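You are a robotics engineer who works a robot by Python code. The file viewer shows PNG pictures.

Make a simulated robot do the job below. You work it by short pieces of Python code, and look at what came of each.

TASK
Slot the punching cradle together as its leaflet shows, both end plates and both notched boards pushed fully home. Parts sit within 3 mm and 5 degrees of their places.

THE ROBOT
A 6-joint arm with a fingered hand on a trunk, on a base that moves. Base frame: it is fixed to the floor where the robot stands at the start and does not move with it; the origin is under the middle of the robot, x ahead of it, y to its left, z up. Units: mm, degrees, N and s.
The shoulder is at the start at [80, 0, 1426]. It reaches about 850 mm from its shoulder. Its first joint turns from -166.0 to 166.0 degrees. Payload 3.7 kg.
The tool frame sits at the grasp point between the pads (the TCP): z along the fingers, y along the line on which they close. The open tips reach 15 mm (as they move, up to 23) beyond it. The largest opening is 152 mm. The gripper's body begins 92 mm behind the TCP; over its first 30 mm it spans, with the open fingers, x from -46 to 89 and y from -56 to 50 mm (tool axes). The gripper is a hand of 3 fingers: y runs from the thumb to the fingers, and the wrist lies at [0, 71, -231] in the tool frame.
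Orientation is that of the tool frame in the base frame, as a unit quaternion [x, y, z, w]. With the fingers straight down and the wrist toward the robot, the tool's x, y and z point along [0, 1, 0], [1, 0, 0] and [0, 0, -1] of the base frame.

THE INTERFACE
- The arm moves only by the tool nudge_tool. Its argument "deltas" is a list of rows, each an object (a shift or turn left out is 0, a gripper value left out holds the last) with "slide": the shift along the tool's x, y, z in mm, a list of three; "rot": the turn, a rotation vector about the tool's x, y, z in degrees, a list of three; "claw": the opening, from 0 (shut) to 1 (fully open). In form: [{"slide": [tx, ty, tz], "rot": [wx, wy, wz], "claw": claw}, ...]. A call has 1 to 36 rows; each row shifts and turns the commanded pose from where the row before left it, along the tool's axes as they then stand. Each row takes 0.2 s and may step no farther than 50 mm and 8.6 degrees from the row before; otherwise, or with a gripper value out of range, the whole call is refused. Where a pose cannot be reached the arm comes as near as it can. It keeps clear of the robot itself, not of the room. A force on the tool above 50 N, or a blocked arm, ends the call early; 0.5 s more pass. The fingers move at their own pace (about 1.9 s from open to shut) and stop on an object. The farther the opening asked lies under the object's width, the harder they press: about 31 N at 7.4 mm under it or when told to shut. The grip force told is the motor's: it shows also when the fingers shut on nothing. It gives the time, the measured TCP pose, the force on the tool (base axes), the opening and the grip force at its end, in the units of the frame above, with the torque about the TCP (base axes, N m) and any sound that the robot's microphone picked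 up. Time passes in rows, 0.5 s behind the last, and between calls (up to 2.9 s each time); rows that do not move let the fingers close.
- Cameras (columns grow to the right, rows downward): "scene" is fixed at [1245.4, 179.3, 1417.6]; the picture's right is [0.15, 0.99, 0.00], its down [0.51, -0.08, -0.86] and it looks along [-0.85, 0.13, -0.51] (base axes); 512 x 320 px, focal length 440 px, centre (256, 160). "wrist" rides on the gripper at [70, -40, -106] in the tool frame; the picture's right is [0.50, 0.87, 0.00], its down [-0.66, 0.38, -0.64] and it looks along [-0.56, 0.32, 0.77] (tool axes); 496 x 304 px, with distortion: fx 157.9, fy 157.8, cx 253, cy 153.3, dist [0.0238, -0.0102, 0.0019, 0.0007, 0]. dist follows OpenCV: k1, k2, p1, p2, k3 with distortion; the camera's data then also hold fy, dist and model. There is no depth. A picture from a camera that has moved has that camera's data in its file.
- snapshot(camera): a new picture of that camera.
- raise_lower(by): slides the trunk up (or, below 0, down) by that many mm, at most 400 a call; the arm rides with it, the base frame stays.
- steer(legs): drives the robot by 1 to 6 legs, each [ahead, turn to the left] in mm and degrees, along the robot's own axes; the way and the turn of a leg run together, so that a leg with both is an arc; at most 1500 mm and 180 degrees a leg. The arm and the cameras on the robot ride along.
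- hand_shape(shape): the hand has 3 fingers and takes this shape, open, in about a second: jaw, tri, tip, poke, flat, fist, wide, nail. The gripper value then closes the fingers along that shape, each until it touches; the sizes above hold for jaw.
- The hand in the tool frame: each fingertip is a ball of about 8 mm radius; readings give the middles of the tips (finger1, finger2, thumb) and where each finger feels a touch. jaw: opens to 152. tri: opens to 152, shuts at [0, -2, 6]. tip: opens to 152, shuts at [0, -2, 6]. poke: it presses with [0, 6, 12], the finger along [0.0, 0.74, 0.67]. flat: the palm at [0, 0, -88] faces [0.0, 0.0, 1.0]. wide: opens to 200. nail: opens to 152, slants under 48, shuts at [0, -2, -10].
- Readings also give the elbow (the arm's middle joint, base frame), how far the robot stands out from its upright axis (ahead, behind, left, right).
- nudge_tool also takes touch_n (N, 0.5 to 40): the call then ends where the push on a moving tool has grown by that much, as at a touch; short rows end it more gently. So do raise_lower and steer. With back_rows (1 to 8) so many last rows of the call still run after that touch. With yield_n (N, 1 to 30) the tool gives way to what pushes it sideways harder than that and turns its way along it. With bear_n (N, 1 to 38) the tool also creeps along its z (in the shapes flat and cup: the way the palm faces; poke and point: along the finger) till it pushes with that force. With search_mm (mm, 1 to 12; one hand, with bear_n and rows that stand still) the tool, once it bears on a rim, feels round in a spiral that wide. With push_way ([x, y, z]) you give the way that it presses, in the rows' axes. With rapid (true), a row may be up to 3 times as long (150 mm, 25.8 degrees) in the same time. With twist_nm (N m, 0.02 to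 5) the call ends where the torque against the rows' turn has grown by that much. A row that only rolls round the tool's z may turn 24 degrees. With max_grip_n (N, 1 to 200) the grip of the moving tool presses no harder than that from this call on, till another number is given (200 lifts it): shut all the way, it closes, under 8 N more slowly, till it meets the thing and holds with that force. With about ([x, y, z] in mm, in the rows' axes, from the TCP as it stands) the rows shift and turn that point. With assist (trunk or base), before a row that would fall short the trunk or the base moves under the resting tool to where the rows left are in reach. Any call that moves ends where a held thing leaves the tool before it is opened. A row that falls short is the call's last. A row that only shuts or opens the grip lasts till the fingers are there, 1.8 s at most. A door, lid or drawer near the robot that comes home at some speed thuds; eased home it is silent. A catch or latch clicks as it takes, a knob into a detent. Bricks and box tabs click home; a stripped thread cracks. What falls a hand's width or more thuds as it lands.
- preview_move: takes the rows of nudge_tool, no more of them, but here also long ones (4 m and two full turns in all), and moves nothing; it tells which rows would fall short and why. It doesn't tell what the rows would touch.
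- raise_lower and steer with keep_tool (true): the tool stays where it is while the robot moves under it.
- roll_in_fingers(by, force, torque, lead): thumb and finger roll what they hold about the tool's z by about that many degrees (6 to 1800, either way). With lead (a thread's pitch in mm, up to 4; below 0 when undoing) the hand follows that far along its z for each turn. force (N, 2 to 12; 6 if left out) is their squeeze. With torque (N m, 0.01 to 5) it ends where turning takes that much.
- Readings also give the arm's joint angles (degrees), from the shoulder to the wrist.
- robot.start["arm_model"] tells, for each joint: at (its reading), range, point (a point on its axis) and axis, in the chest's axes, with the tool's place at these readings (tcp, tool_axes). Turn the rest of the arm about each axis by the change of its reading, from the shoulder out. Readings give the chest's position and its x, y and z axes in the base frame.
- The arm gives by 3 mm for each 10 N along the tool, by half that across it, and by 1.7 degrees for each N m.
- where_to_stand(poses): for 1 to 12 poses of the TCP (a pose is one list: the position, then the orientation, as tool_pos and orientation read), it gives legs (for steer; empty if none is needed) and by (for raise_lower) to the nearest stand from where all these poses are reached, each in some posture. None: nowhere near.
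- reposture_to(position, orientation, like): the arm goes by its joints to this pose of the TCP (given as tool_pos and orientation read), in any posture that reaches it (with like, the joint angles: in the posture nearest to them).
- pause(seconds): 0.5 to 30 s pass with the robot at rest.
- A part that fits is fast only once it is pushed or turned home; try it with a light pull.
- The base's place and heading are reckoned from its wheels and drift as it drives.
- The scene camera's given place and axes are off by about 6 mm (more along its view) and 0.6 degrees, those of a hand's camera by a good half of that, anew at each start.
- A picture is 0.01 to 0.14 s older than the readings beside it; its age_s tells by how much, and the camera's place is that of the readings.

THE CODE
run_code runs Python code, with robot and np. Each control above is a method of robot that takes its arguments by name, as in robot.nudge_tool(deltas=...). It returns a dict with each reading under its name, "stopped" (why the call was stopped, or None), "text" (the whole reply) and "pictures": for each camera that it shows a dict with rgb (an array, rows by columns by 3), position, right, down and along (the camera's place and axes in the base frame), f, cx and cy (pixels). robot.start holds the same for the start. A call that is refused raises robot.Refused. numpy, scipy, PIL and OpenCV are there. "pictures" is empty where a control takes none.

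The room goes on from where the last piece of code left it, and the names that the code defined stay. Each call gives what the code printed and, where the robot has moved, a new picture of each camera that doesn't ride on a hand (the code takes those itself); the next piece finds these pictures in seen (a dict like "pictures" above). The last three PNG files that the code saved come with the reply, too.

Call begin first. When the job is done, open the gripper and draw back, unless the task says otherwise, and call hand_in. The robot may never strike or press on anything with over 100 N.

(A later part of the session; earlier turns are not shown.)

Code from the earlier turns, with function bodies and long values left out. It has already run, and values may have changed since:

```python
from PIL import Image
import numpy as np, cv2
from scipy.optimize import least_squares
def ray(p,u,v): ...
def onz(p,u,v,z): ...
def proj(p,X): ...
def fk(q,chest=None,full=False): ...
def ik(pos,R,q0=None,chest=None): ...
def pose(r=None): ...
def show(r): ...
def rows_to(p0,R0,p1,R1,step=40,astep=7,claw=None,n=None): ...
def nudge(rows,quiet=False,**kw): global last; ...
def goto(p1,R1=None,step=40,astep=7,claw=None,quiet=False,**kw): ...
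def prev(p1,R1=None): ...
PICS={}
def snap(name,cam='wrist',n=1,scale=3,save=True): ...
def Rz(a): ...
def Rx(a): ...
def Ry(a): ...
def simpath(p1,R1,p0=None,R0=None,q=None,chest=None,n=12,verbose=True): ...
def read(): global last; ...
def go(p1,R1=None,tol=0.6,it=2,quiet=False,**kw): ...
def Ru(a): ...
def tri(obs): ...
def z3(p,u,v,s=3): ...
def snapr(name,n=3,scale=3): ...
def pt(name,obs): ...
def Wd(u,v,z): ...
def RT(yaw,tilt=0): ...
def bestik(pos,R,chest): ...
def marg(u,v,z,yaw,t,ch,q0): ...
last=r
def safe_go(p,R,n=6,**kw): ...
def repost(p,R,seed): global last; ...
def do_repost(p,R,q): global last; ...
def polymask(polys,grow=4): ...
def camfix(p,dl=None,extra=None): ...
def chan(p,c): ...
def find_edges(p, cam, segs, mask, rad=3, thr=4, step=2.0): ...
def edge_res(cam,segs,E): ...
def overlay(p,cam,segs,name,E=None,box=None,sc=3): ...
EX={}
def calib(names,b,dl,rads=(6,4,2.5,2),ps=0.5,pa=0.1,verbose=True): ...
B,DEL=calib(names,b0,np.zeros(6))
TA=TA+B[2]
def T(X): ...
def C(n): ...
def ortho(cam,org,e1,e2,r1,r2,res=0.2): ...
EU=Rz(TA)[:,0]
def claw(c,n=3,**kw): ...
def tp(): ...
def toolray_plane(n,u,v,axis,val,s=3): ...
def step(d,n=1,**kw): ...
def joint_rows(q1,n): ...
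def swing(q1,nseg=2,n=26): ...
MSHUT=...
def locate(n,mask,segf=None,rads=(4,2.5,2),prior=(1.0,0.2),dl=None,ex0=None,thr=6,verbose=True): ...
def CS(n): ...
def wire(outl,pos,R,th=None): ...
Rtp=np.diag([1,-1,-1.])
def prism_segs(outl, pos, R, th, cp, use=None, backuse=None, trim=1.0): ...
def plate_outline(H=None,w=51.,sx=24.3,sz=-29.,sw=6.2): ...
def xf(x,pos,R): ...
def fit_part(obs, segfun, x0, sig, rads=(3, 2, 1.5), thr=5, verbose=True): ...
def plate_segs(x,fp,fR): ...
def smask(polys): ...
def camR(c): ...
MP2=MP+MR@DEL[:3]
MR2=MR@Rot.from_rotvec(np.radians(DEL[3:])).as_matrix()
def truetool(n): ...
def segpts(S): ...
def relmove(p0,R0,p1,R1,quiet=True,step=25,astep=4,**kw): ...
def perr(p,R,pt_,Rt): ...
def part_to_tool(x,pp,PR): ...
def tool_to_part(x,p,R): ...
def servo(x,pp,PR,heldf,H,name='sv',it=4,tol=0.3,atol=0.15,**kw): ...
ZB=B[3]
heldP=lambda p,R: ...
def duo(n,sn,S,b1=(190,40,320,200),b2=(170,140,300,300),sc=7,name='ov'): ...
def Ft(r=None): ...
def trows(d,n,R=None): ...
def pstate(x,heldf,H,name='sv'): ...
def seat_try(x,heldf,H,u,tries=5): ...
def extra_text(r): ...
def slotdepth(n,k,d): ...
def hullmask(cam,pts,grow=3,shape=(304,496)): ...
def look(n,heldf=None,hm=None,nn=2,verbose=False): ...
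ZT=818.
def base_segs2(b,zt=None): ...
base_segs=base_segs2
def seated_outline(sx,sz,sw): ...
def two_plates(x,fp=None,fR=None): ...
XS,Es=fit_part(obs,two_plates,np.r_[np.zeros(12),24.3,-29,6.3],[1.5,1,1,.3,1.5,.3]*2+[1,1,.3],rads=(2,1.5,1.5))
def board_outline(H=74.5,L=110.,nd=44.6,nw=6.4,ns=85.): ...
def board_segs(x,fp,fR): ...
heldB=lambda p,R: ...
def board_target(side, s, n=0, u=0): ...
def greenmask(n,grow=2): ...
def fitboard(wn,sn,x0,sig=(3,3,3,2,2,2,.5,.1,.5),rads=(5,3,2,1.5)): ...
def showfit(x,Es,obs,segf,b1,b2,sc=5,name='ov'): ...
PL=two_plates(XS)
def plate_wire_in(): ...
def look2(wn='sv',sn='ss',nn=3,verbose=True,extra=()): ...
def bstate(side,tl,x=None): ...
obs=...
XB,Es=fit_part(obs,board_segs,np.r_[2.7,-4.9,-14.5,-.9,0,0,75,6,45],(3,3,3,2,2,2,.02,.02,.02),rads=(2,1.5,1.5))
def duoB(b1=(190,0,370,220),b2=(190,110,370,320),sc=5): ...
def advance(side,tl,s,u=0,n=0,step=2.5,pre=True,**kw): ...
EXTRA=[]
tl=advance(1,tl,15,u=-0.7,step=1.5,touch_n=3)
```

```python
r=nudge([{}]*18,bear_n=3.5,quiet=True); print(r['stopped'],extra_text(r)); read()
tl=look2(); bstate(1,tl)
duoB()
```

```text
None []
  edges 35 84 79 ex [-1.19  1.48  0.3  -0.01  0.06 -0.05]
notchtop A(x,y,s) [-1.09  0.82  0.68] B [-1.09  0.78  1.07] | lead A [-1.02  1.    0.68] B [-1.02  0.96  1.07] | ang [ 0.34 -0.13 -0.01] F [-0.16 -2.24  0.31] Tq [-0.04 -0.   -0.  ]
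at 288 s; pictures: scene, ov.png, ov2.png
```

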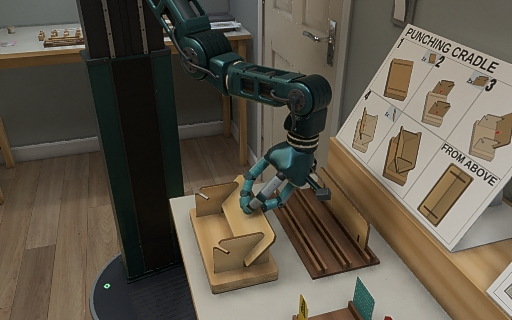

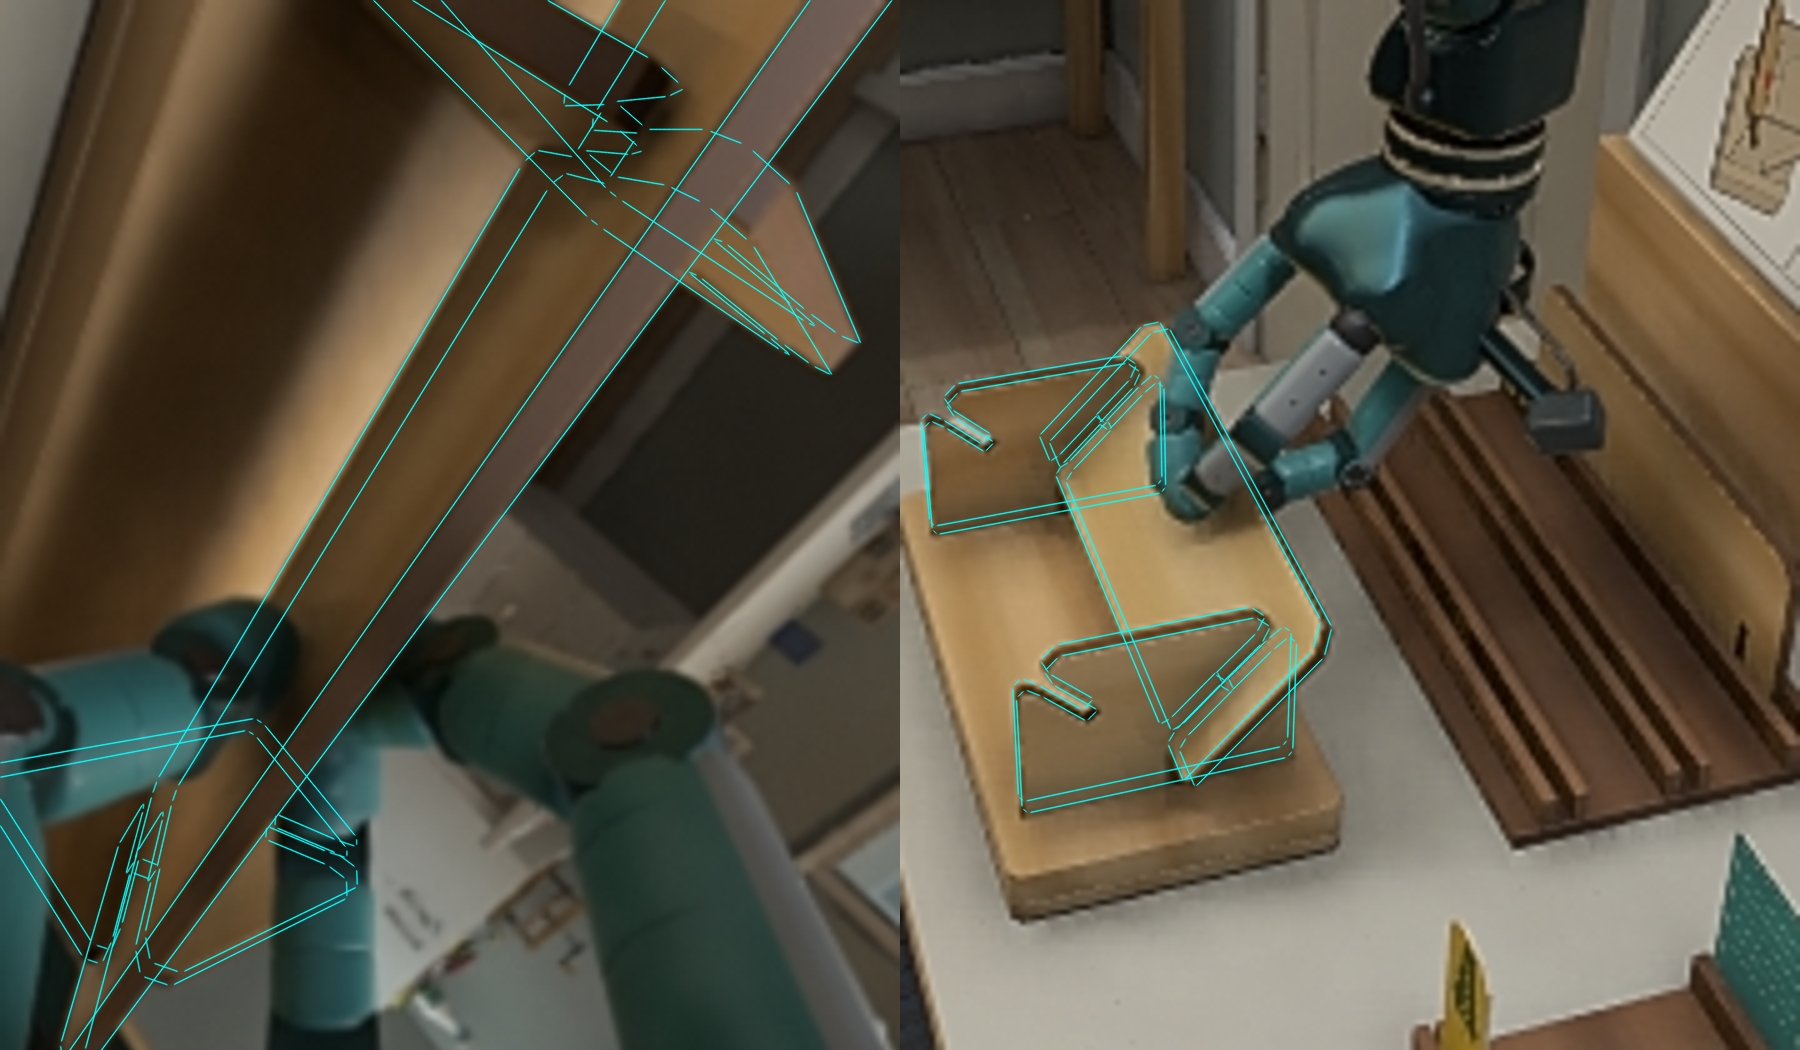

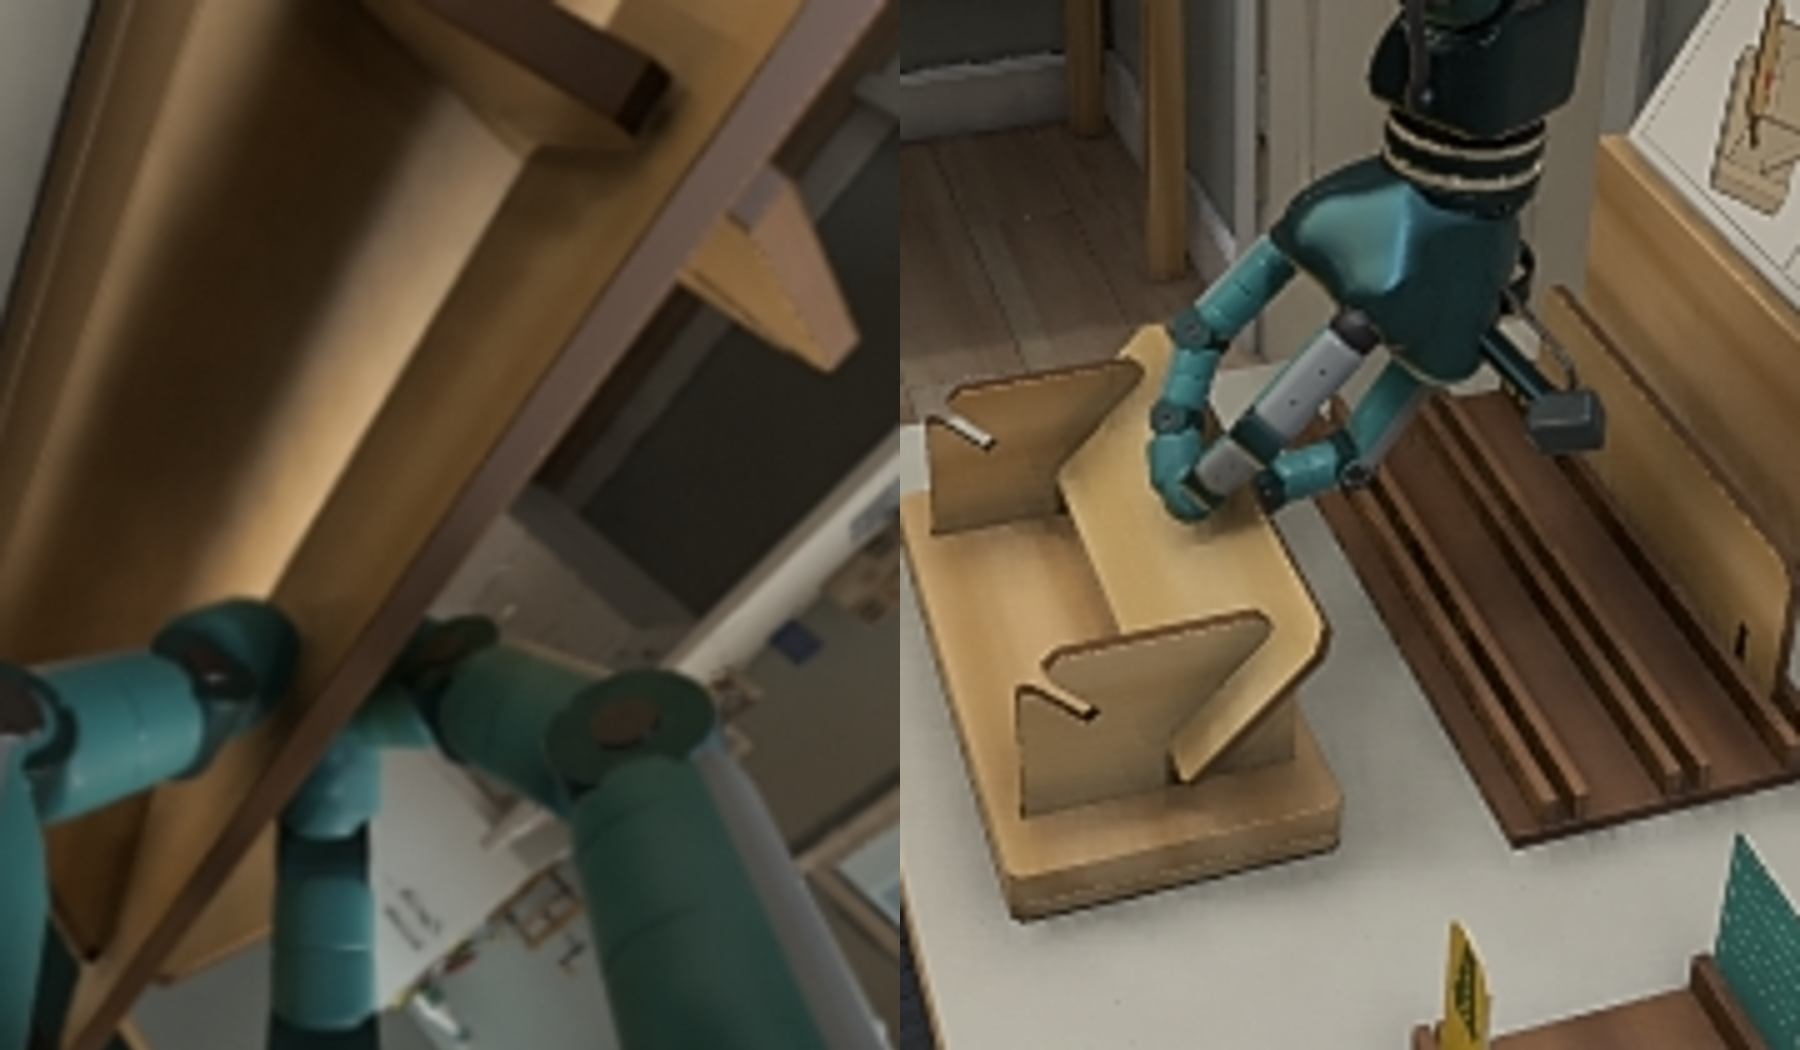

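```python
for f in (4,6):
    r=nudge([{}]*10,bear_n=f,quiet=True); print(r['stopped'],extra_text(r)); read()
    tl=look2(); bstate(1,tl)
duoB()
```

```text
None []
  edges 35 81 76 ex [-0.74  1.52 -0.17  0.02  0.05 -0.12]
notchtop A(x,y,s) [-0.88  0.68  0.4 ] B [-0.88  0.63  1.06] | lead A [-0.77  0.9   0.4 ] B [-0.77  0.85  1.06] | ang [ 0.42 -0.22 -0.02] F [ 0.18 -3.36  3.1 ] Tq [-0.03  0.02  0.02]
None []
  edges 34 70 85 ex [-0.85 -0.5   0.71 -0.08 -0.08 -0.17]
notchtop A(x,y,s) [ 0.36  0.66 -0.02] B [0.36 0.59 0.56] | lead A [ 0.46  0.85 -0.02] B [0.46 0.78 0.56] | ang [ 0.37 -0.2  -0.02] F [-0.31 -4.6   5.35] Tq [-0.05  0.03  0.01]
at 293 s; pictures: scene, ov.png, ov2.png
```

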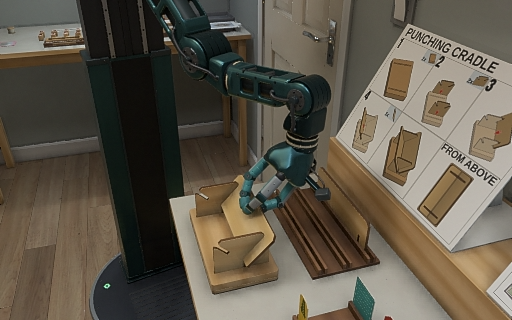

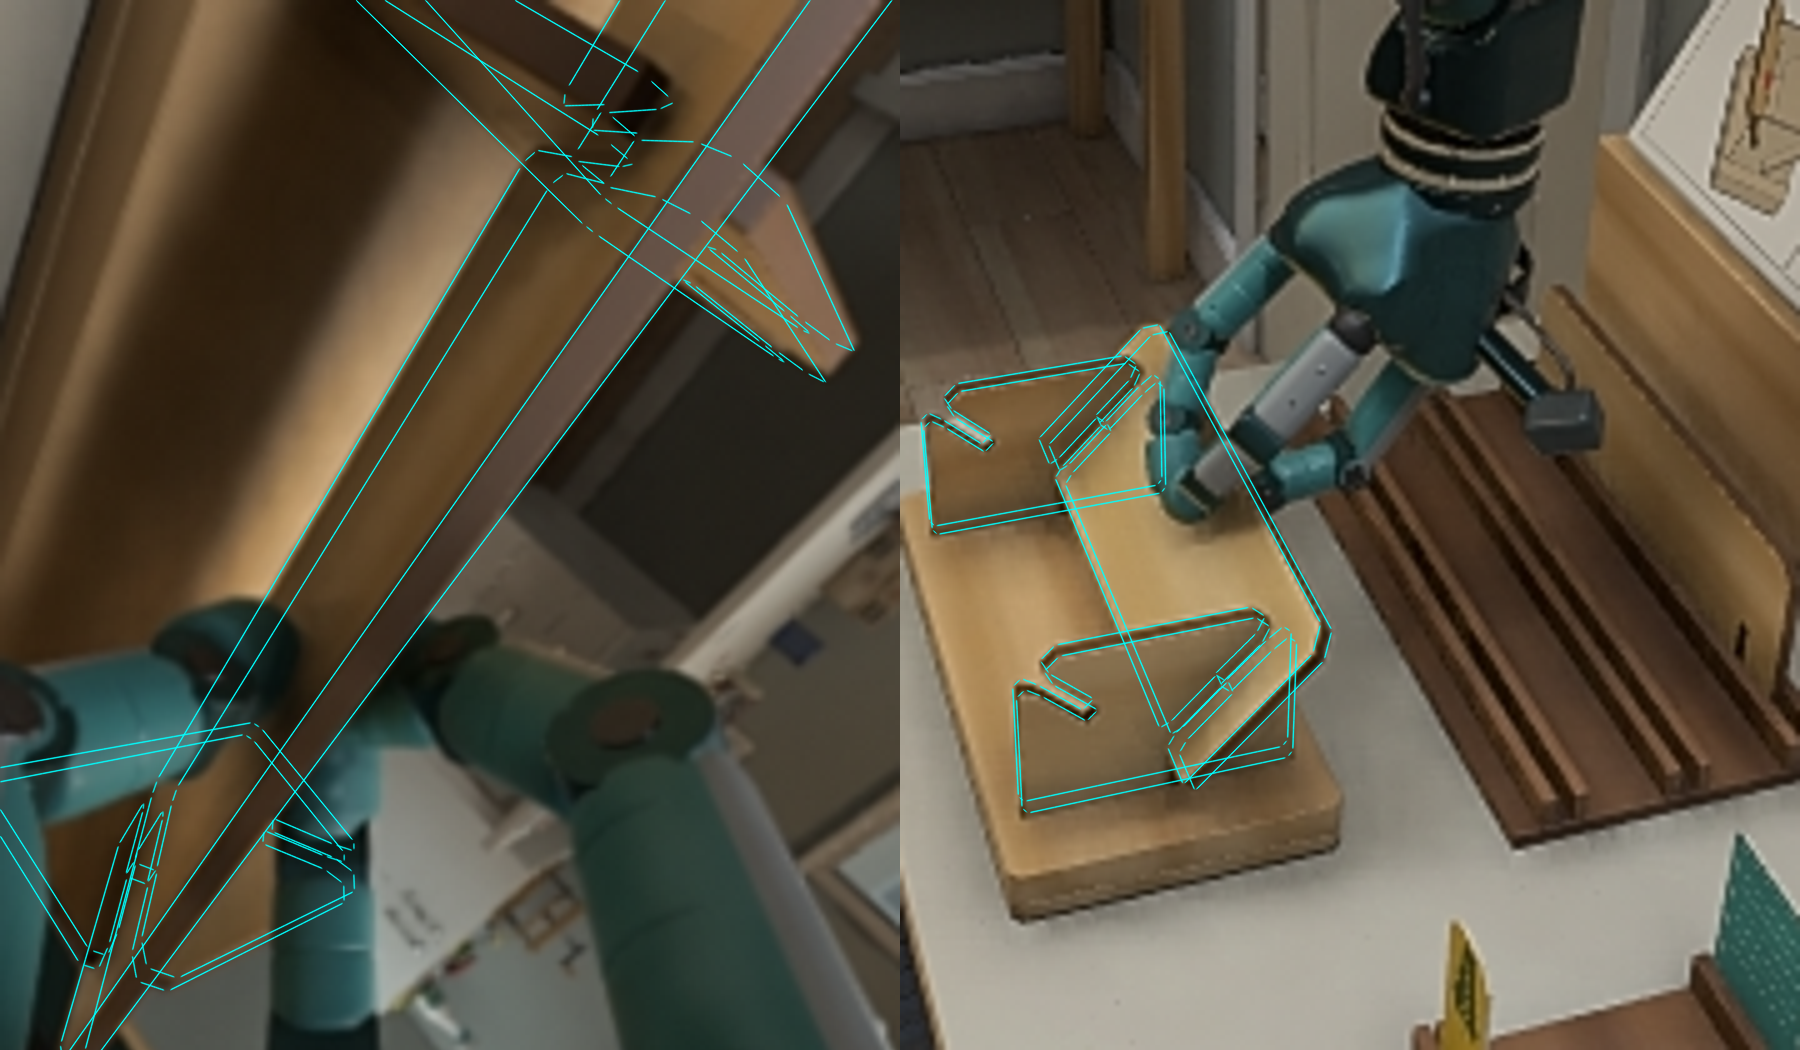

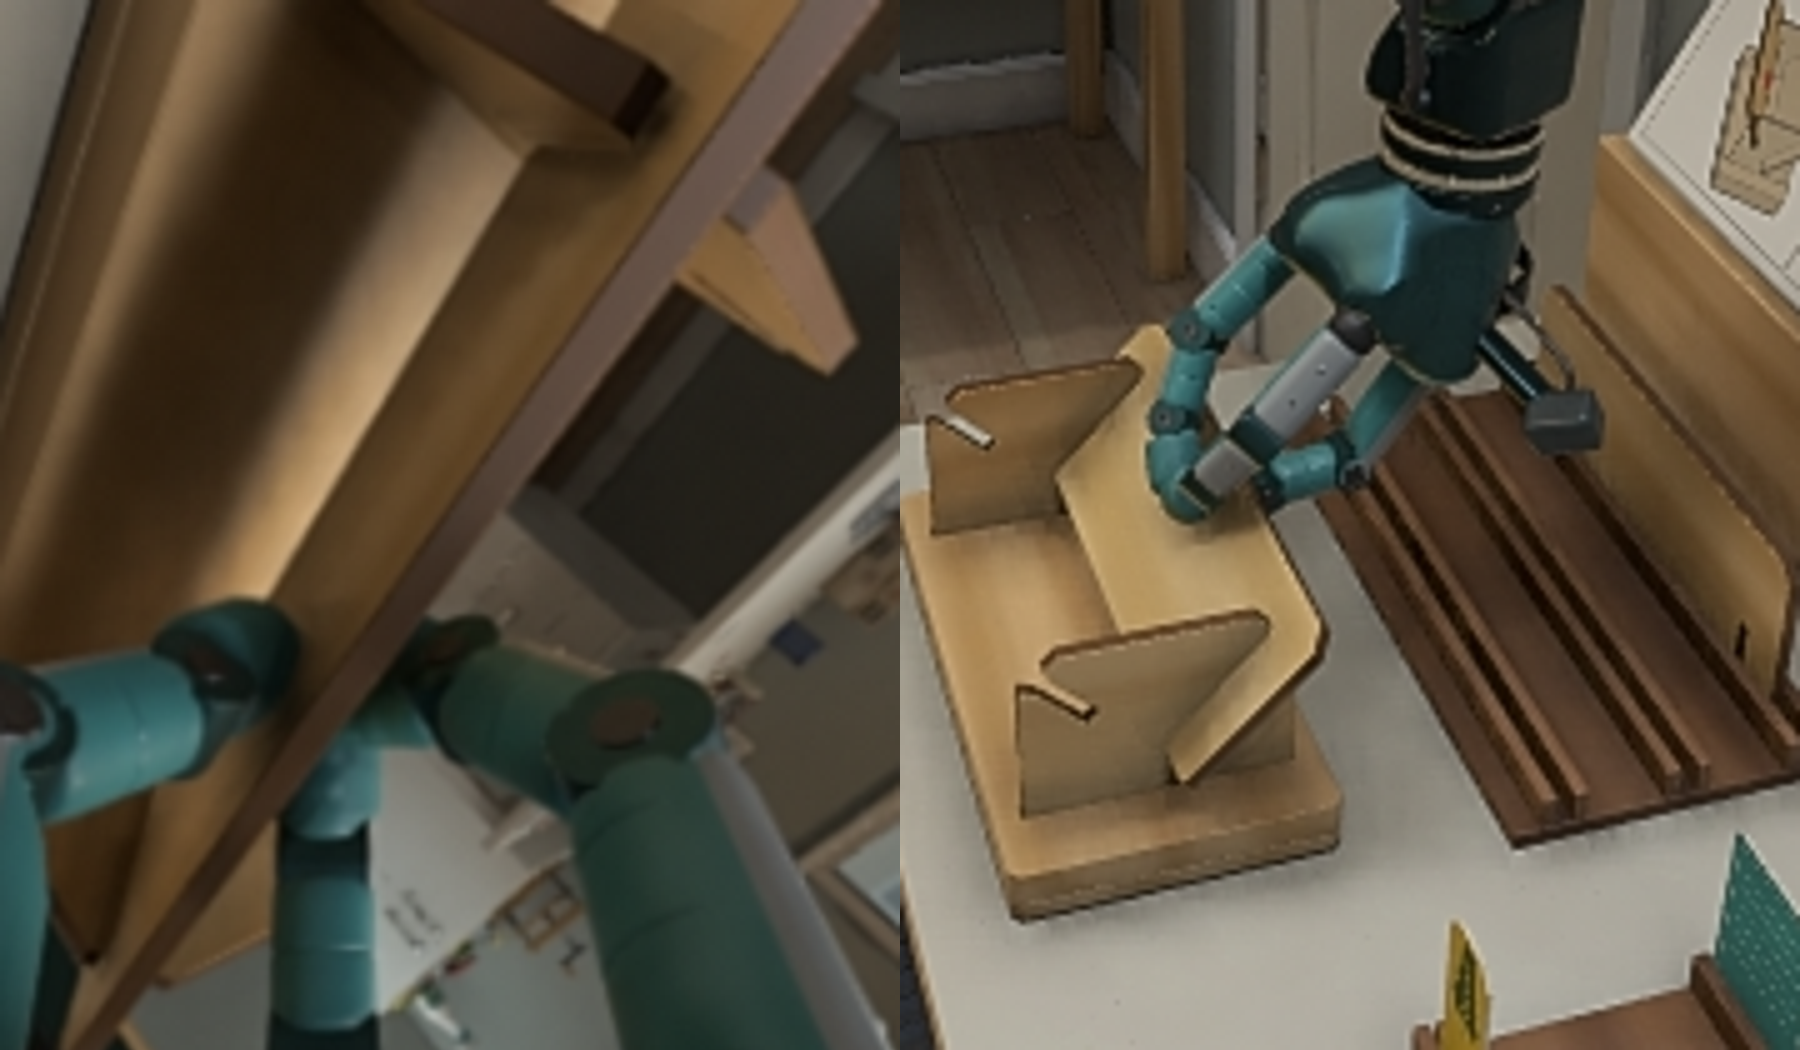

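```python
r=nudge([{}]*6,bear_n=1.5,quiet=True); read(); print(Ft())
claw(0.2)
r=nudge([{'slide':[0,0,-8]}]*8,touch_n=4); read()
snap('s9','scene',n=4,save=False)
for lean in (-15,0,15):
  for cz in (1350,1391):
    out=[]
    x=XB.copy(); x[4]=lean
    for s in (0,50,75,95):
        p,R=part_to_tool(x,*board_target(-1,s)); q,e=ik(p,R,[31,32,0,44,80,-108,73],[82,30,cz]); out.append('%s e%.1f'%(q[[3,4,5,6]].round(0),e))
    p,R=part_to_tool(x,Wd(0,240,902),Rz(TA)); q,e=ik(p,R,[-22,40,0,52,35,-71,117],[82,30,cz])
    print(lean,cz,*out,'| grasp',q[[3,4,5,6]].round(0),round(e,1))
for cz in (1391,1420):
    out=[]
    for s in (0,50,75,95):
        a,b=board_target(-1,s); p,R=part_to_tool(XB,a,b@Rz(180)); q,e=ik(p,R,[19,24,0,80,5,-105,-96],[82,30,cz]); out.append('%s e%.1f'%(q[[3,4,5,6]].round(0),e))
    print('flipped',cz,*out)
```

```text
[-0.07  0.    0.28]
t 296.7 pos [557.8, 270.5, 907.3] q [0.924, 0.081, 0.037, 0.371] F [0.0, 0.5, -1.1] T [0.02, 0.0, 0.01] open 31.0 grip 0.1 J [-20.0, 36.9, 0.0, 56.9, -3.5, -95.4, 119.8] stopped None
tips [[20.3, 11.4, 6.4], [-21.4, 12.3, 6.0], [0.4, -23.2, 5.8]]
t 299.8 pos [549.1, 315.3, 954.0] q [0.924, 0.081, 0.036, 0.371] F [0.1, 0.0, 0.6] T [0.02, 0.03, -0.03] open 31.0 grip 0.1 J [-24.4, 42.5, 0.0, 56.3, -3.4, -100.6, 123.8] stopped None
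-15 1350 [  71.   87. -101.   79.] e0.0 [  75.   89. -106.   85.] e0.0 [  76.   90. -108.   88.] e0.0 [  77.   91. -110.   91.] e0.0 | grasp [ 78.  26. -72. 119.] 0.0
-15 1391 [  59.   85. -101.   69.] e0.0 [  65.   86. -106.   76.] e0.0 [  67.   87. -108.   79.] e0.0 [  68.   88. -110.   81.] e0.0 | grasp [ 70.  28. -65. 115.] 0.0
0 1350 [  53.   83. -110.   82.] e0.0 [  58.   86. -115.   88.] e0.0 [  62.   87. -115.   93.] e6.4 [  65.   88. -115.   96.] e11.9 | grasp [ 62.  35. -79. 121.] 0.0
0 1391 [  35.   79. -108.   67.] e0.0 [  44.   80. -113.   76.] e0.0 [  48.   82. -115.   80.] e2.9 [  53.   83. -115.   85.] e9.5 | grasp [ 53.  36. -71. 116.] 0.0
15 1350 [  13.   73. -113.   69.] e5.1 [   2.   69. -115.   66.] e5.9 [  48.   83. -115.   96.] e34.3 [  54.   85. -115.  101.] e40.6 | grasp [ 30.  43. -77. 116.] 0.0
15 1391 [  13.   70. -109.   64.] e18.9 [  13.   70. -115.   67.] e12.8 [   5.   67. -115.   64.] e11.8 [   2.   67. -115.   64.] e13.3 | grasp [ 13.  46. -66. 106.] 6.9
flipped 1391 [  78.    4. -104.  -96.] e0.0 [  83.    4. -111. -100.] e0.0 [  84.    4. -114. -102.] e0.0 [  85.    5. -115. -104.] e3.6
flipped 1420 [ 73.   4. -98. -96.] e0.0 [  78.    4. -105. -100.] e0.0 [  80.    4. -108. -102.] e0.0 [  81.    4. -111. -104.] e0.0
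at 300 s; pictures: scene
```

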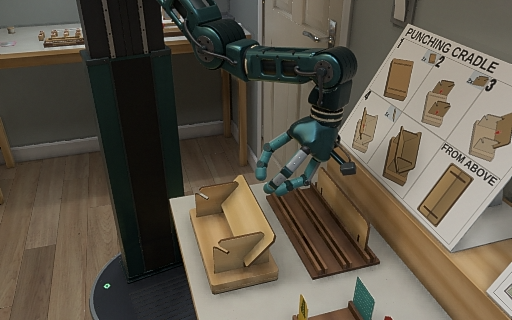

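```python
XB1=XB.copy()
XG=np.r_[20*np.sin(np.radians(13)),-4.2,6-20*np.cos(np.radians(13)),0,-13,0,75,6,45]
pg,Rg=part_to_tool(XG,Wd(-0.5,240,902.3),Rz(TA)); print(T(pg),Rz(-TA)@Rg)
safe_go(Wd(0,150,985),RT(-90,-20),it=0,claw=0.17)
safe_go(pg+[0,0,75],Rg,it=0)
safe_go(pg+[0,0,40],Rg,it=0)
snap('d1',n=4,save=False); snap('s10','scene',n=3,save=False); print(T(truetool('d1')[0]),last['fingertips'])
S=board_segs(np.r_[0,0,0,0,0,0,75,6,45],Wd(-0.5,240,902.3),Rz(TA)@Rtp)
overlay(PICS['d1'],C('d1'),S,'ov')
```

```text
[[ -1.85 235.8  888.15]] [[ 0.97 -0.    0.22]
 [ 0.   -1.   -0.  ]
 [ 0.22  0.   -0.97]]
t 302.0 pos [538.2, 377.4, 983.8] q [0.981, 0.08, 0.015, 0.176] F [-0.2, 0.0, -0.8] T [-0.02, 0.0, -0.02] open 26.6 grip 0.0 J [-21.2, 40.9, 0.0, 71.7, 16.9, -101.4, 127.1] stopped None
t 303.7 pos [524.6, 462.6, 963.3] q [0.99, 0.085, 0.109, -0.01] F [0.4, -0.3, 0.3] T [-0.02, -0.01, 0.01] open 26.6 grip 0.0 J [-24.5, 31.5, 0.0, 81.3, 26.1, -79.8, 123.3] stopped None
t 304.9 pos [523.3, 463.0, 927.6] q [0.99, 0.085, 0.113, -0.009] F [-0.1, -0.5, -0.4] T [0.01, -0.01, -0.01] open 26.6 grip 0.1 J [-24.9, 29.8, 0.0, 76.5, 26.2, -73.6, 120.3] stopped None
[[ -2.98 235.23 928.07]] [[18.3, 10.2, 6.5], [-17.8, 10.0, 6.5], [-0.1, -21.0, 6.1]]
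at 305 s; pictures: scene, ov.png
```

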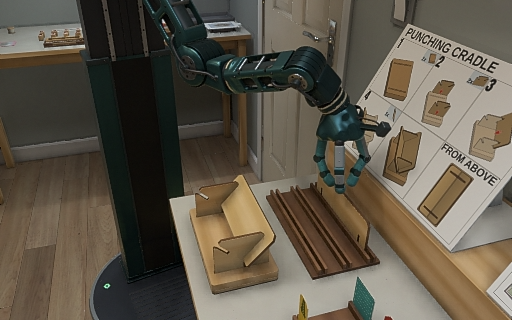

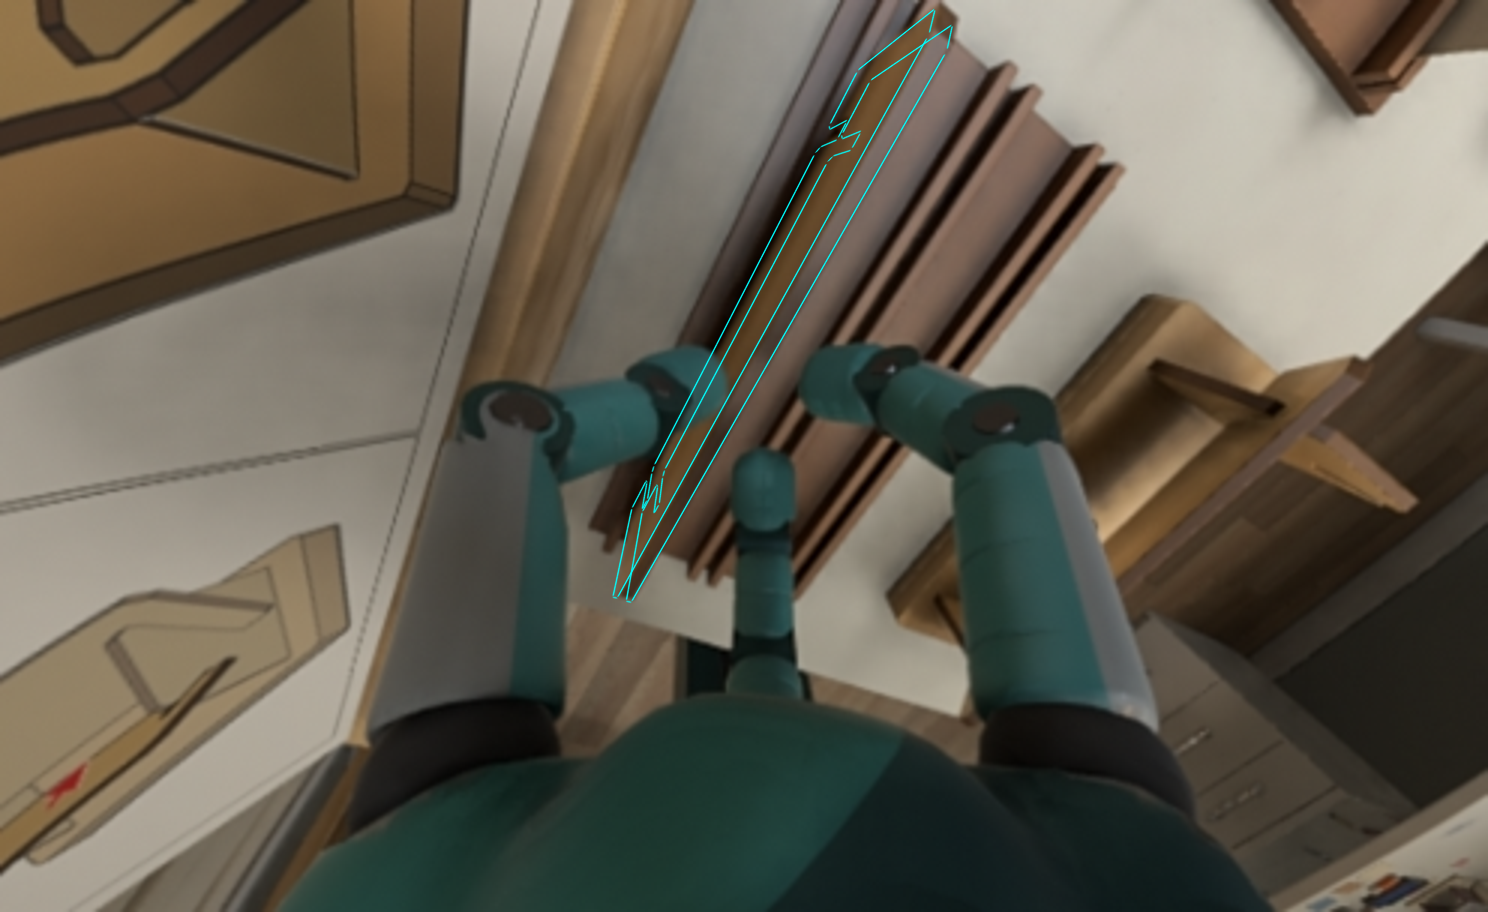

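```python
p,R=truetool('d1')
r=relmove(p,R,pg+EU*0.8,Rg,step=8,touch_n=4)
snap('d2',n=2,save=False); print(T(truetool('d2')[0]),Ft())
if not r['stopped']:
    r=claw(0.0,n=4); print([l for l in r['text'].split('\n') if l.startswith('touch')],Ft())
    r=nudge(trows([0,0,30],8),touch_n=8); read(); print(Ft())
    snap('d3',n=3)
```

```text
[[ -0.44 238.32 888.86]] [-0.47 -0.29  0.17]
t 309.8 pos [525.0, 464.3, 888.9] q [0.99, 0.085, 0.113, -0.008] F [0.8, -2.1, 0.3] T [-0.08, 0.01, -0.04] open 8.3 grip 31.3 J [-25.0, 29.9, 0.0, 67.8, 27.5, -66.1, 116.4] stopped None
tips [[4.9, 3.0, 3.1], [-4.4, 3.0, 4.8], [0.6, -13.2, 5.7]]
['touch: [-, -, [-0.8, -8.6, 4.5]]'] [ 0.06 -0.44  0.02]
t 312.6 pos [523.3, 464.3, 919.4] q [0.99, 0.085, 0.115, -0.011] F [0.9, -0.2, -0.3] T [0.0, -0.01, 0.0] open 8.4 grip 31.2 J [-24.9, 29.7, 0.0, 74.5, 26.7, -71.5, 119.4] stopped None
[-0.15 -0.11 -0.63]
at 313 s; pictures: scene, d3.png
```

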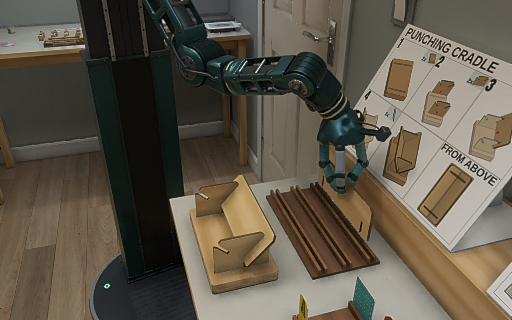

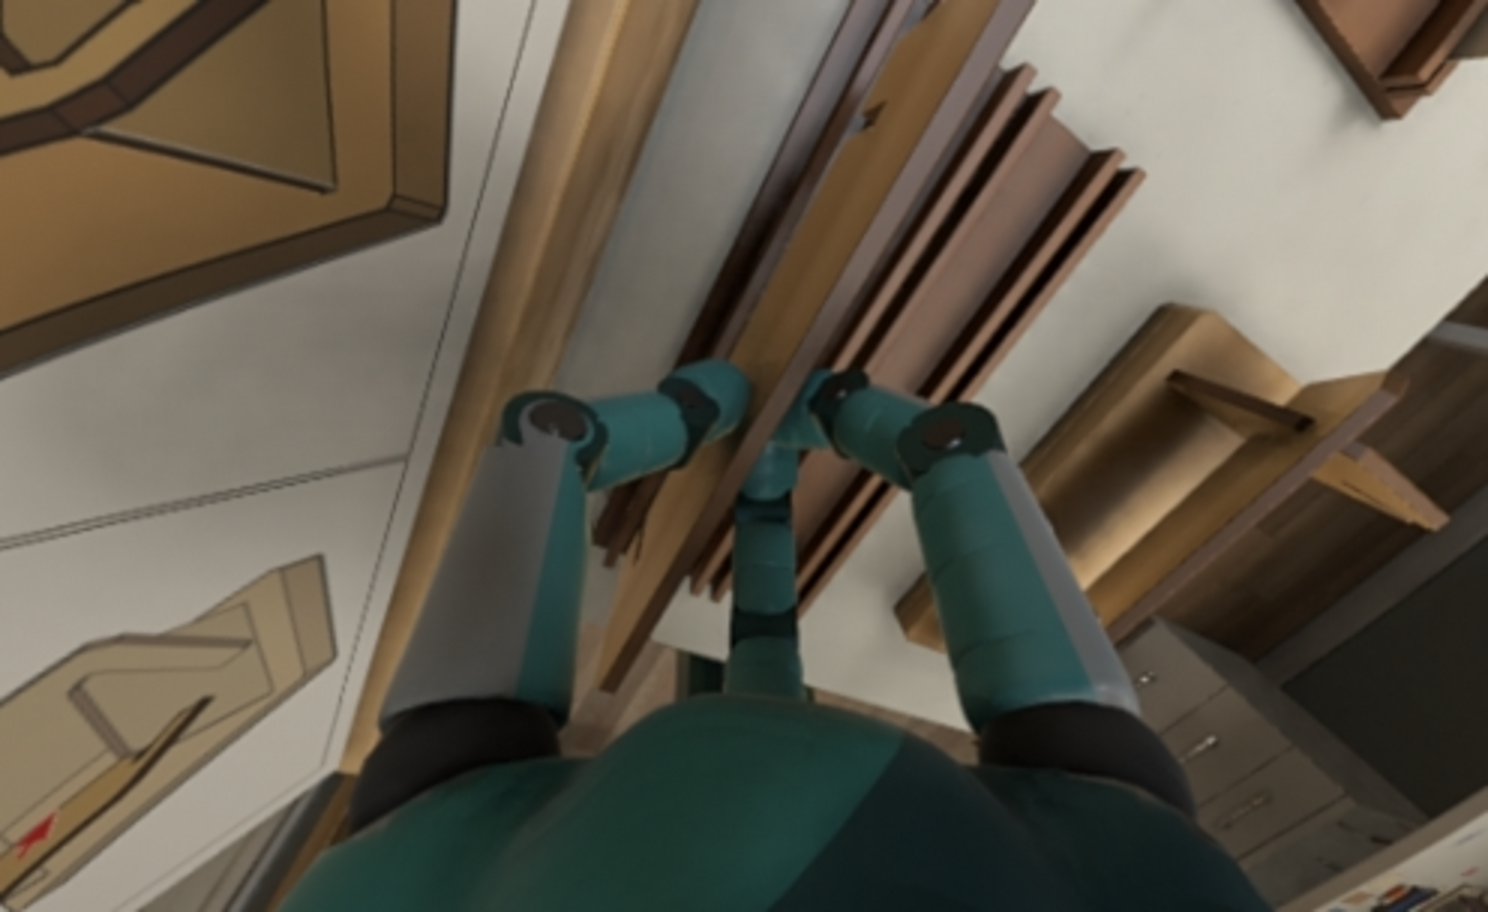

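```python
XB=XG.copy(); XB[0]+=0.5
def bpose(u,v,z,t): return part_to_tool(XB,Wd(u,v,z),Rz(TA)@Rx(t))
way=[bpose(0,225,1015,0),bpose(0,100,1020,0),bpose(0,-20,1015,15),bpose(0,-105,1005,35),part_to_tool(XB,*board_target(-1,95))]
p0,R0=pose(); q=None; ok=True
for p1,R1 in way:
    q,e=simpath(p1,R1,p0,R0,q,n=5,verbose=False); print(q.round(0),round(e,1)); p0,R0=p1,R1; ok&=e<1
if ok:
    for i,(p1,R1) in enumerate(way):
        r=go(p1,R1,it=0,step=20,astep=4)
        if r['stopped']: break
        if i==1: snap('d4',n=3,save=False); snap('s11','scene',n=4,save=False)
    snap('d5',n=4); snap('s12','scene',n=4,save=False)
```

```text
[-23.  32.   0.  89.  26. -88. 126.] 0.0
[  -8.   24.    0.  105.   34. -100.  119.] 0.0
[  17.   19.    0.  105.   59. -105.  107.] 0.0
[  37.   22.    0.   86.   81. -109.   93.] 0.0
[  41.   25.    0.   69.   87. -111.   83.] 0.0
t 315.0 pos [524.9, 446.7, 998.2] q [0.99, 0.085, 0.11, -0.009] F [0.2, 0.2, -0.7] T [-0.02, 0.01, 0.01] open 8.4 grip 31.1 J [-23.1, 31.9, 0.0, 88.6, 26.3, -87.4, 125.5] stopped None
t 317.4 pos [547.3, 324.0, 1005.0] q [0.989, 0.086, 0.116, -0.01] F [-0.4, 0.4, -0.6] T [0.03, -0.01, 0.01] open 8.4 grip 31.2 J [-8.1, 24.1, 0.0, 104.6, 34.3, -100.2, 118.4] stopped None
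t 319.4 pos [567.6, 208.7, 1004.6] q [0.983, 0.069, 0.099, -0.138] F [-0.9, 0.8, -1.1] T [0.0, -0.05, -0.01] open 8.4 grip 31.1 J [17.2, 19.5, 0.0, 105.3, 59.1, -104.9, 107.3] stopped None
t 321.6 pos [579.9, 130.8, 990.1] q [0.947, 0.047, 0.082, -0.307] F [-0.6, 0.4, -0.9] T [0.02, -0.01, -0.01] open 8.4 grip 30.8 J [36.8, 22.0, 0.0, 85.3, 80.9, -109.3, 92.8] stopped None
t 323.1 pos [583.7, 112.9, 968.0] q [0.918, 0.036, 0.071, -0.388] F [0.0, -0.1, -1.0] T [0.01, 0.01, -0.01] open 8.4 grip 31.0 J [41.2, 25.2, 0.0, 67.9, 86.7, -111.1, 82.6] stopped None
at 323 s; pictures: scene, d5.png
```

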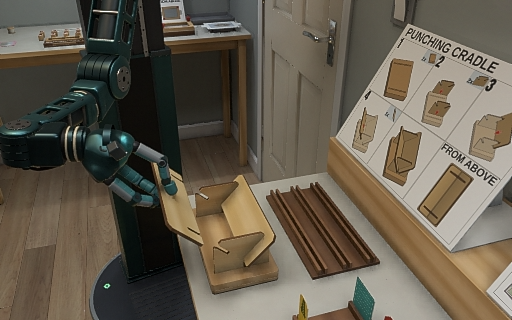

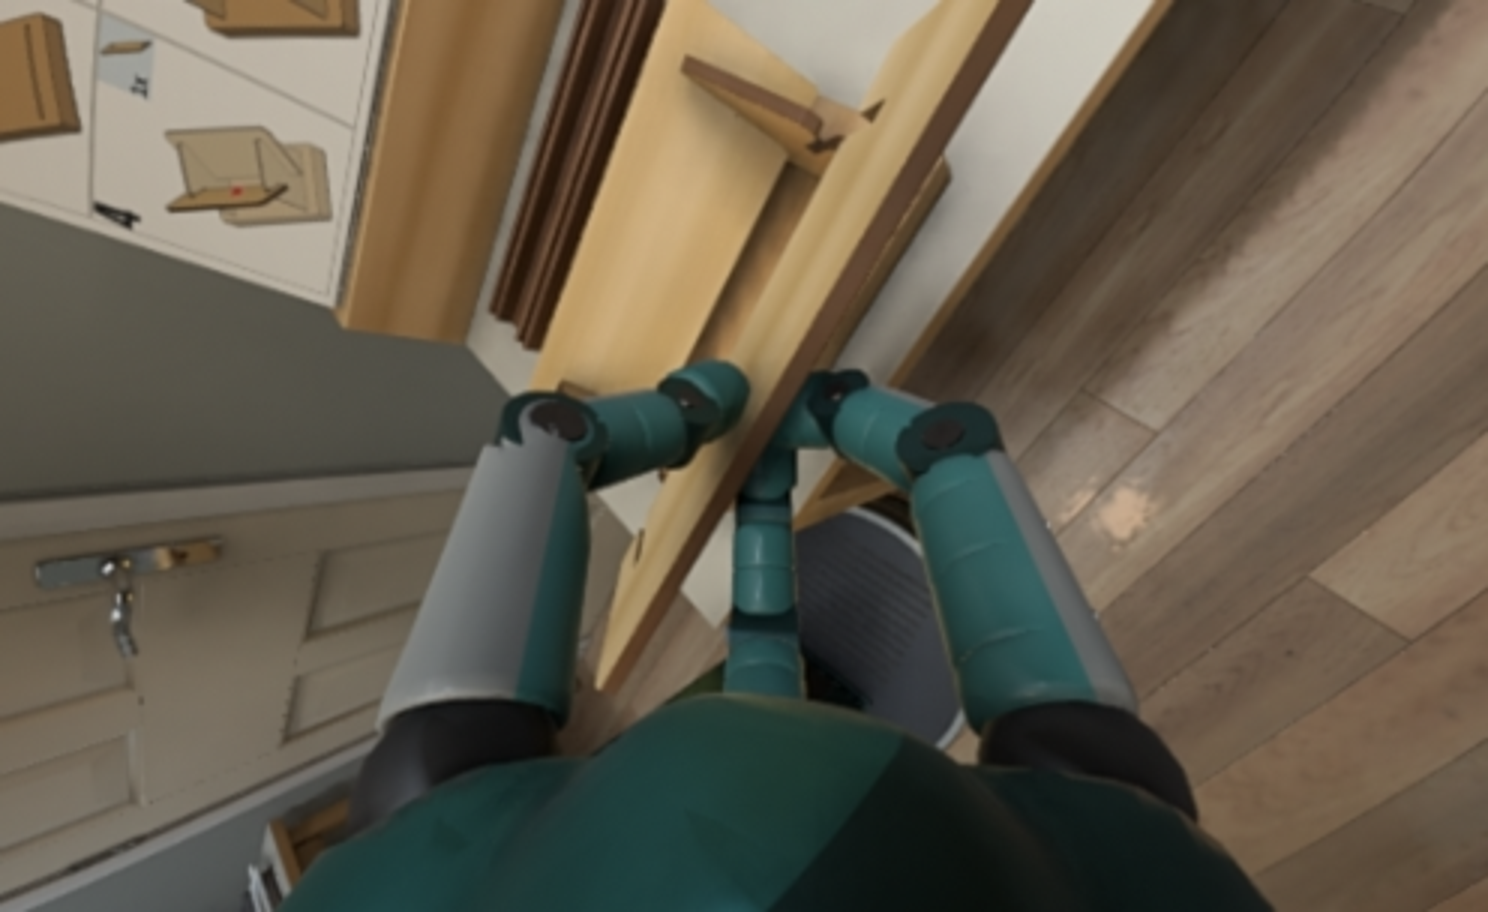

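```python
def inpoly(P,poly):
    x,y=P[:,0],P[:,1]; ins=np.zeros(len(P),bool); n=len(poly)
    for i in range(n):
        a=poly[i]; b=poly[(i+1)%n]
        if a[1]==b[1]: continue
        ins^=((a[1]>y)!=(b[1]>y))&(x<(b[0]-a[0])*(y-a[1])/(b[1]-a[1])+a[0])
    return ins
def hidden(cp,X,solids):
    h=np.zeros(len(X),bool)
    for outl,p,R,th in solids:
        o=R.T@(cp-p); Q=(X-p)@R; d=Q-o; L=np.linalg.norm(d,axis=1)
        for y in np.linspace(-th/2+.3,th/2-.3,5):
            with np.errstate(all='ignore'): t=(y-o[1])/d[:,1]
            P=o+d*t[:,None]; h|=(t>0)&((1-t)*L>2.0)&inpoly(P[:,[0,2]],outl)
    return h
def vis_filter(cam,segs,E,solids,own=None):
    if len(E)==0: return E
    A=np.array([s[0] for s in segs]); Bq=np.array([s[1] for s in segs]); i=E[:,0].astype(int); X=A[i]+(Bq[i]-A[i])*E[:,1:2]
    h=hidden(cam['position'],X,solids)
    return E[~h]
def plate_solids(x=None):
    x=XS if x is None else x; out=[]
    for k,xx in ((-1,x[:6]),(1,x[6:12])):
        p,R=xf(xx,Wd(k*85.05,0,911.3),Rz(TA)); out.append((seated_outline(*x[12:15]),p,R@Rz(-90),6.))
    return out
BO=board_outline(75,110,45)
farp,farR=board_target(1,0.4,0,-0.3)
FAR=prism_segs(BO,farp,farR,6.,None,[0,1,8,15,16,17,2,14],[0,1,15,16,17,8])
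base_solid=(np.array([(-115,-62),(115,-62),(115,62),(-115,62)]),Wd(0,0,(ZB+ZT)/2),Rz(TA)@Rx(-90),ZB-ZT)
SOL=plate_solids()+[(BO,farp,farR,6.),base_solid]
BS=[s for i,s in enumerate(base_segs(B)) if i not in (0,1,2,3,6,7,8,9)]
ST=BS+PL+FAR
def joint_fit(pairs,x0,sig,rads=(4,2.5,1.5,1.5),verbose=True,selfvis=True):
    x=np.r_[x0[:6],np.zeros(6*len(pairs))]; dims=[75,6,45]
    def tool_of(wn,ex):
        c=camfix(PICS[wn],DEL,ex); R=camR(c)@MR2.T; return c['position']-R@MP2,R
    for rad in rads:
        D=[]
        for i,(wn,sn) in enumerate(pairs):
            ex=x[6+6*i:12+6*i]; c=camfix(PICS[wn],DEL,ex); tl=tool_of(wn,ex); xb=np.r_[x[:6],dims]; hb=board_segs(xb,*tl); hs=[(BO,*tool_to_part(xb,*tl),6.)]
            E1=vis_filter(c,ST,find_edges(PICS[wn],c,ST,MSHUT|hullmask(c,segpts(hb),1),rad=min(rad,2.5),thr=6,step=1.5),SOL)
            E2=vis_filter(c,hb,find_edges(PICS[wn],c,hb,MSHUT,rad=rad,thr=5,step=1.5),SOL)
            E3=vis_filter(CS(sn),hb,find_edges(PICS[sn],CS(sn),hb,greenmask(sn),rad=min(rad,2),thr=6,step=1.5),SOL) if sn else np.zeros((0,6))
            D.append((E1,E2,E3))
        def f(x):
            rs=[]; pr=[(x[:6]-x0[:6])/np.array(sig)]
            for i,(wn,sn) in enumerate(pairs):
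                ex=x[6+6*i:12+6*i]; c=camfix(PICS[wn],DEL,ex); hb=board_segs(np.r_[x[:6],dims],*tool_of(wn,ex))
                rs+=[edge_res(c,ST,D[i][0]),edge_res(c,hb,D[i][1])]
                if sn: rs.append(edge_res(CS(sn),hb,D[i][2])*.7)
                pr.append(ex/[.7,.7,.7,.1,.1,.1])
            r=np.concatenate(rs)/.3; return np.r_[np.sign(r)*np.sqrt(np.log1p(r*r)),np.concatenate(pr)]
        x=least_squares(f,x,max_nfev=15).x
    for i,(wn,sn) in enumerate(pairs):
        EX[wn]=x[6+6*i:12+6*i]; PICS[wn]['E']=np.vstack(D[i][:2])
        if sn: PICS[sn]['E']=D[i][2]
        if verbose: print('  ',wn,[len(e) for e in D[i]],'ex',EX[wn])
    if verbose: print('   inhand',x[:6])
    return np.r_[x[:6],dims]
# base check in the scene
def basecheck(sn):
    cs=CS(sn); b=B.copy()
    for rad in (3,2):
        sg=lambda b:[s for i,s in enumerate(base_segs(b)) if i not in (0,1,2,3,6,7,8,9) and i<12]
        E=vis_filter(cs,sg(b),find_edges(PICS[sn],cs,sg(b),greenmask(sn),rad=rad,thr=6,step=1.5),SOL[:3]+SOL[4:])
        b[:3]=least_squares(lambda x:edge_res(cs,sg(np.r_[x,B[3:]]),E),b[:3],loss='soft_l1',f_scale=.3).x
    print('base shift',b[:3],len(E))
basecheck('s6'); basecheck('s9')
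XB=joint_fit([('d4','s11'),('d5','s12')],XB,(3,2,3,2,2,2))
bstate(-1,truetool('d5'))
S=heldB(*truetool('d5'))+PL+FAR
Image.fromarray(np.hstack([overlay(PICS['d5'],C('d5'),S,None,PICS['d5']['E'],box=(170,0,360,235),sc=5),overlay(PICS['s12'],CS('s12'),S,None,PICS['s12']['E'],box=(120,85,310,320),sc=5)])).save('ov.png')
```

```text
base shift [ 0.65  1.44 -0.95] 13
base shift [ 0.9   1.13 -0.73] 13
   d4 [166, 210, 112] ex [-1.56  0.87 -0.67 -0.08 -0.1  -0.14]
   d5 [220, 212, 152] ex [-0.5   1.05  1.26  0.02 -0.    0.  ]
   inhand [  6.19  -5.31 -14.38  -0.67 -13.8   -0.41]
notchtop A(x,y,s) [-1.5  -1.8  98.04] B [-1.52 -1.01 95.65] | lead A [-1.92 -2.15 98.05] B [-1.94 -1.35 95.65] | ang [-0.66  0.81  0.27] F [-0.04 -0.93 -0.81] Tq [ 0.01 -0.   -0.01]
at 323 s; pictures: ov.png
```

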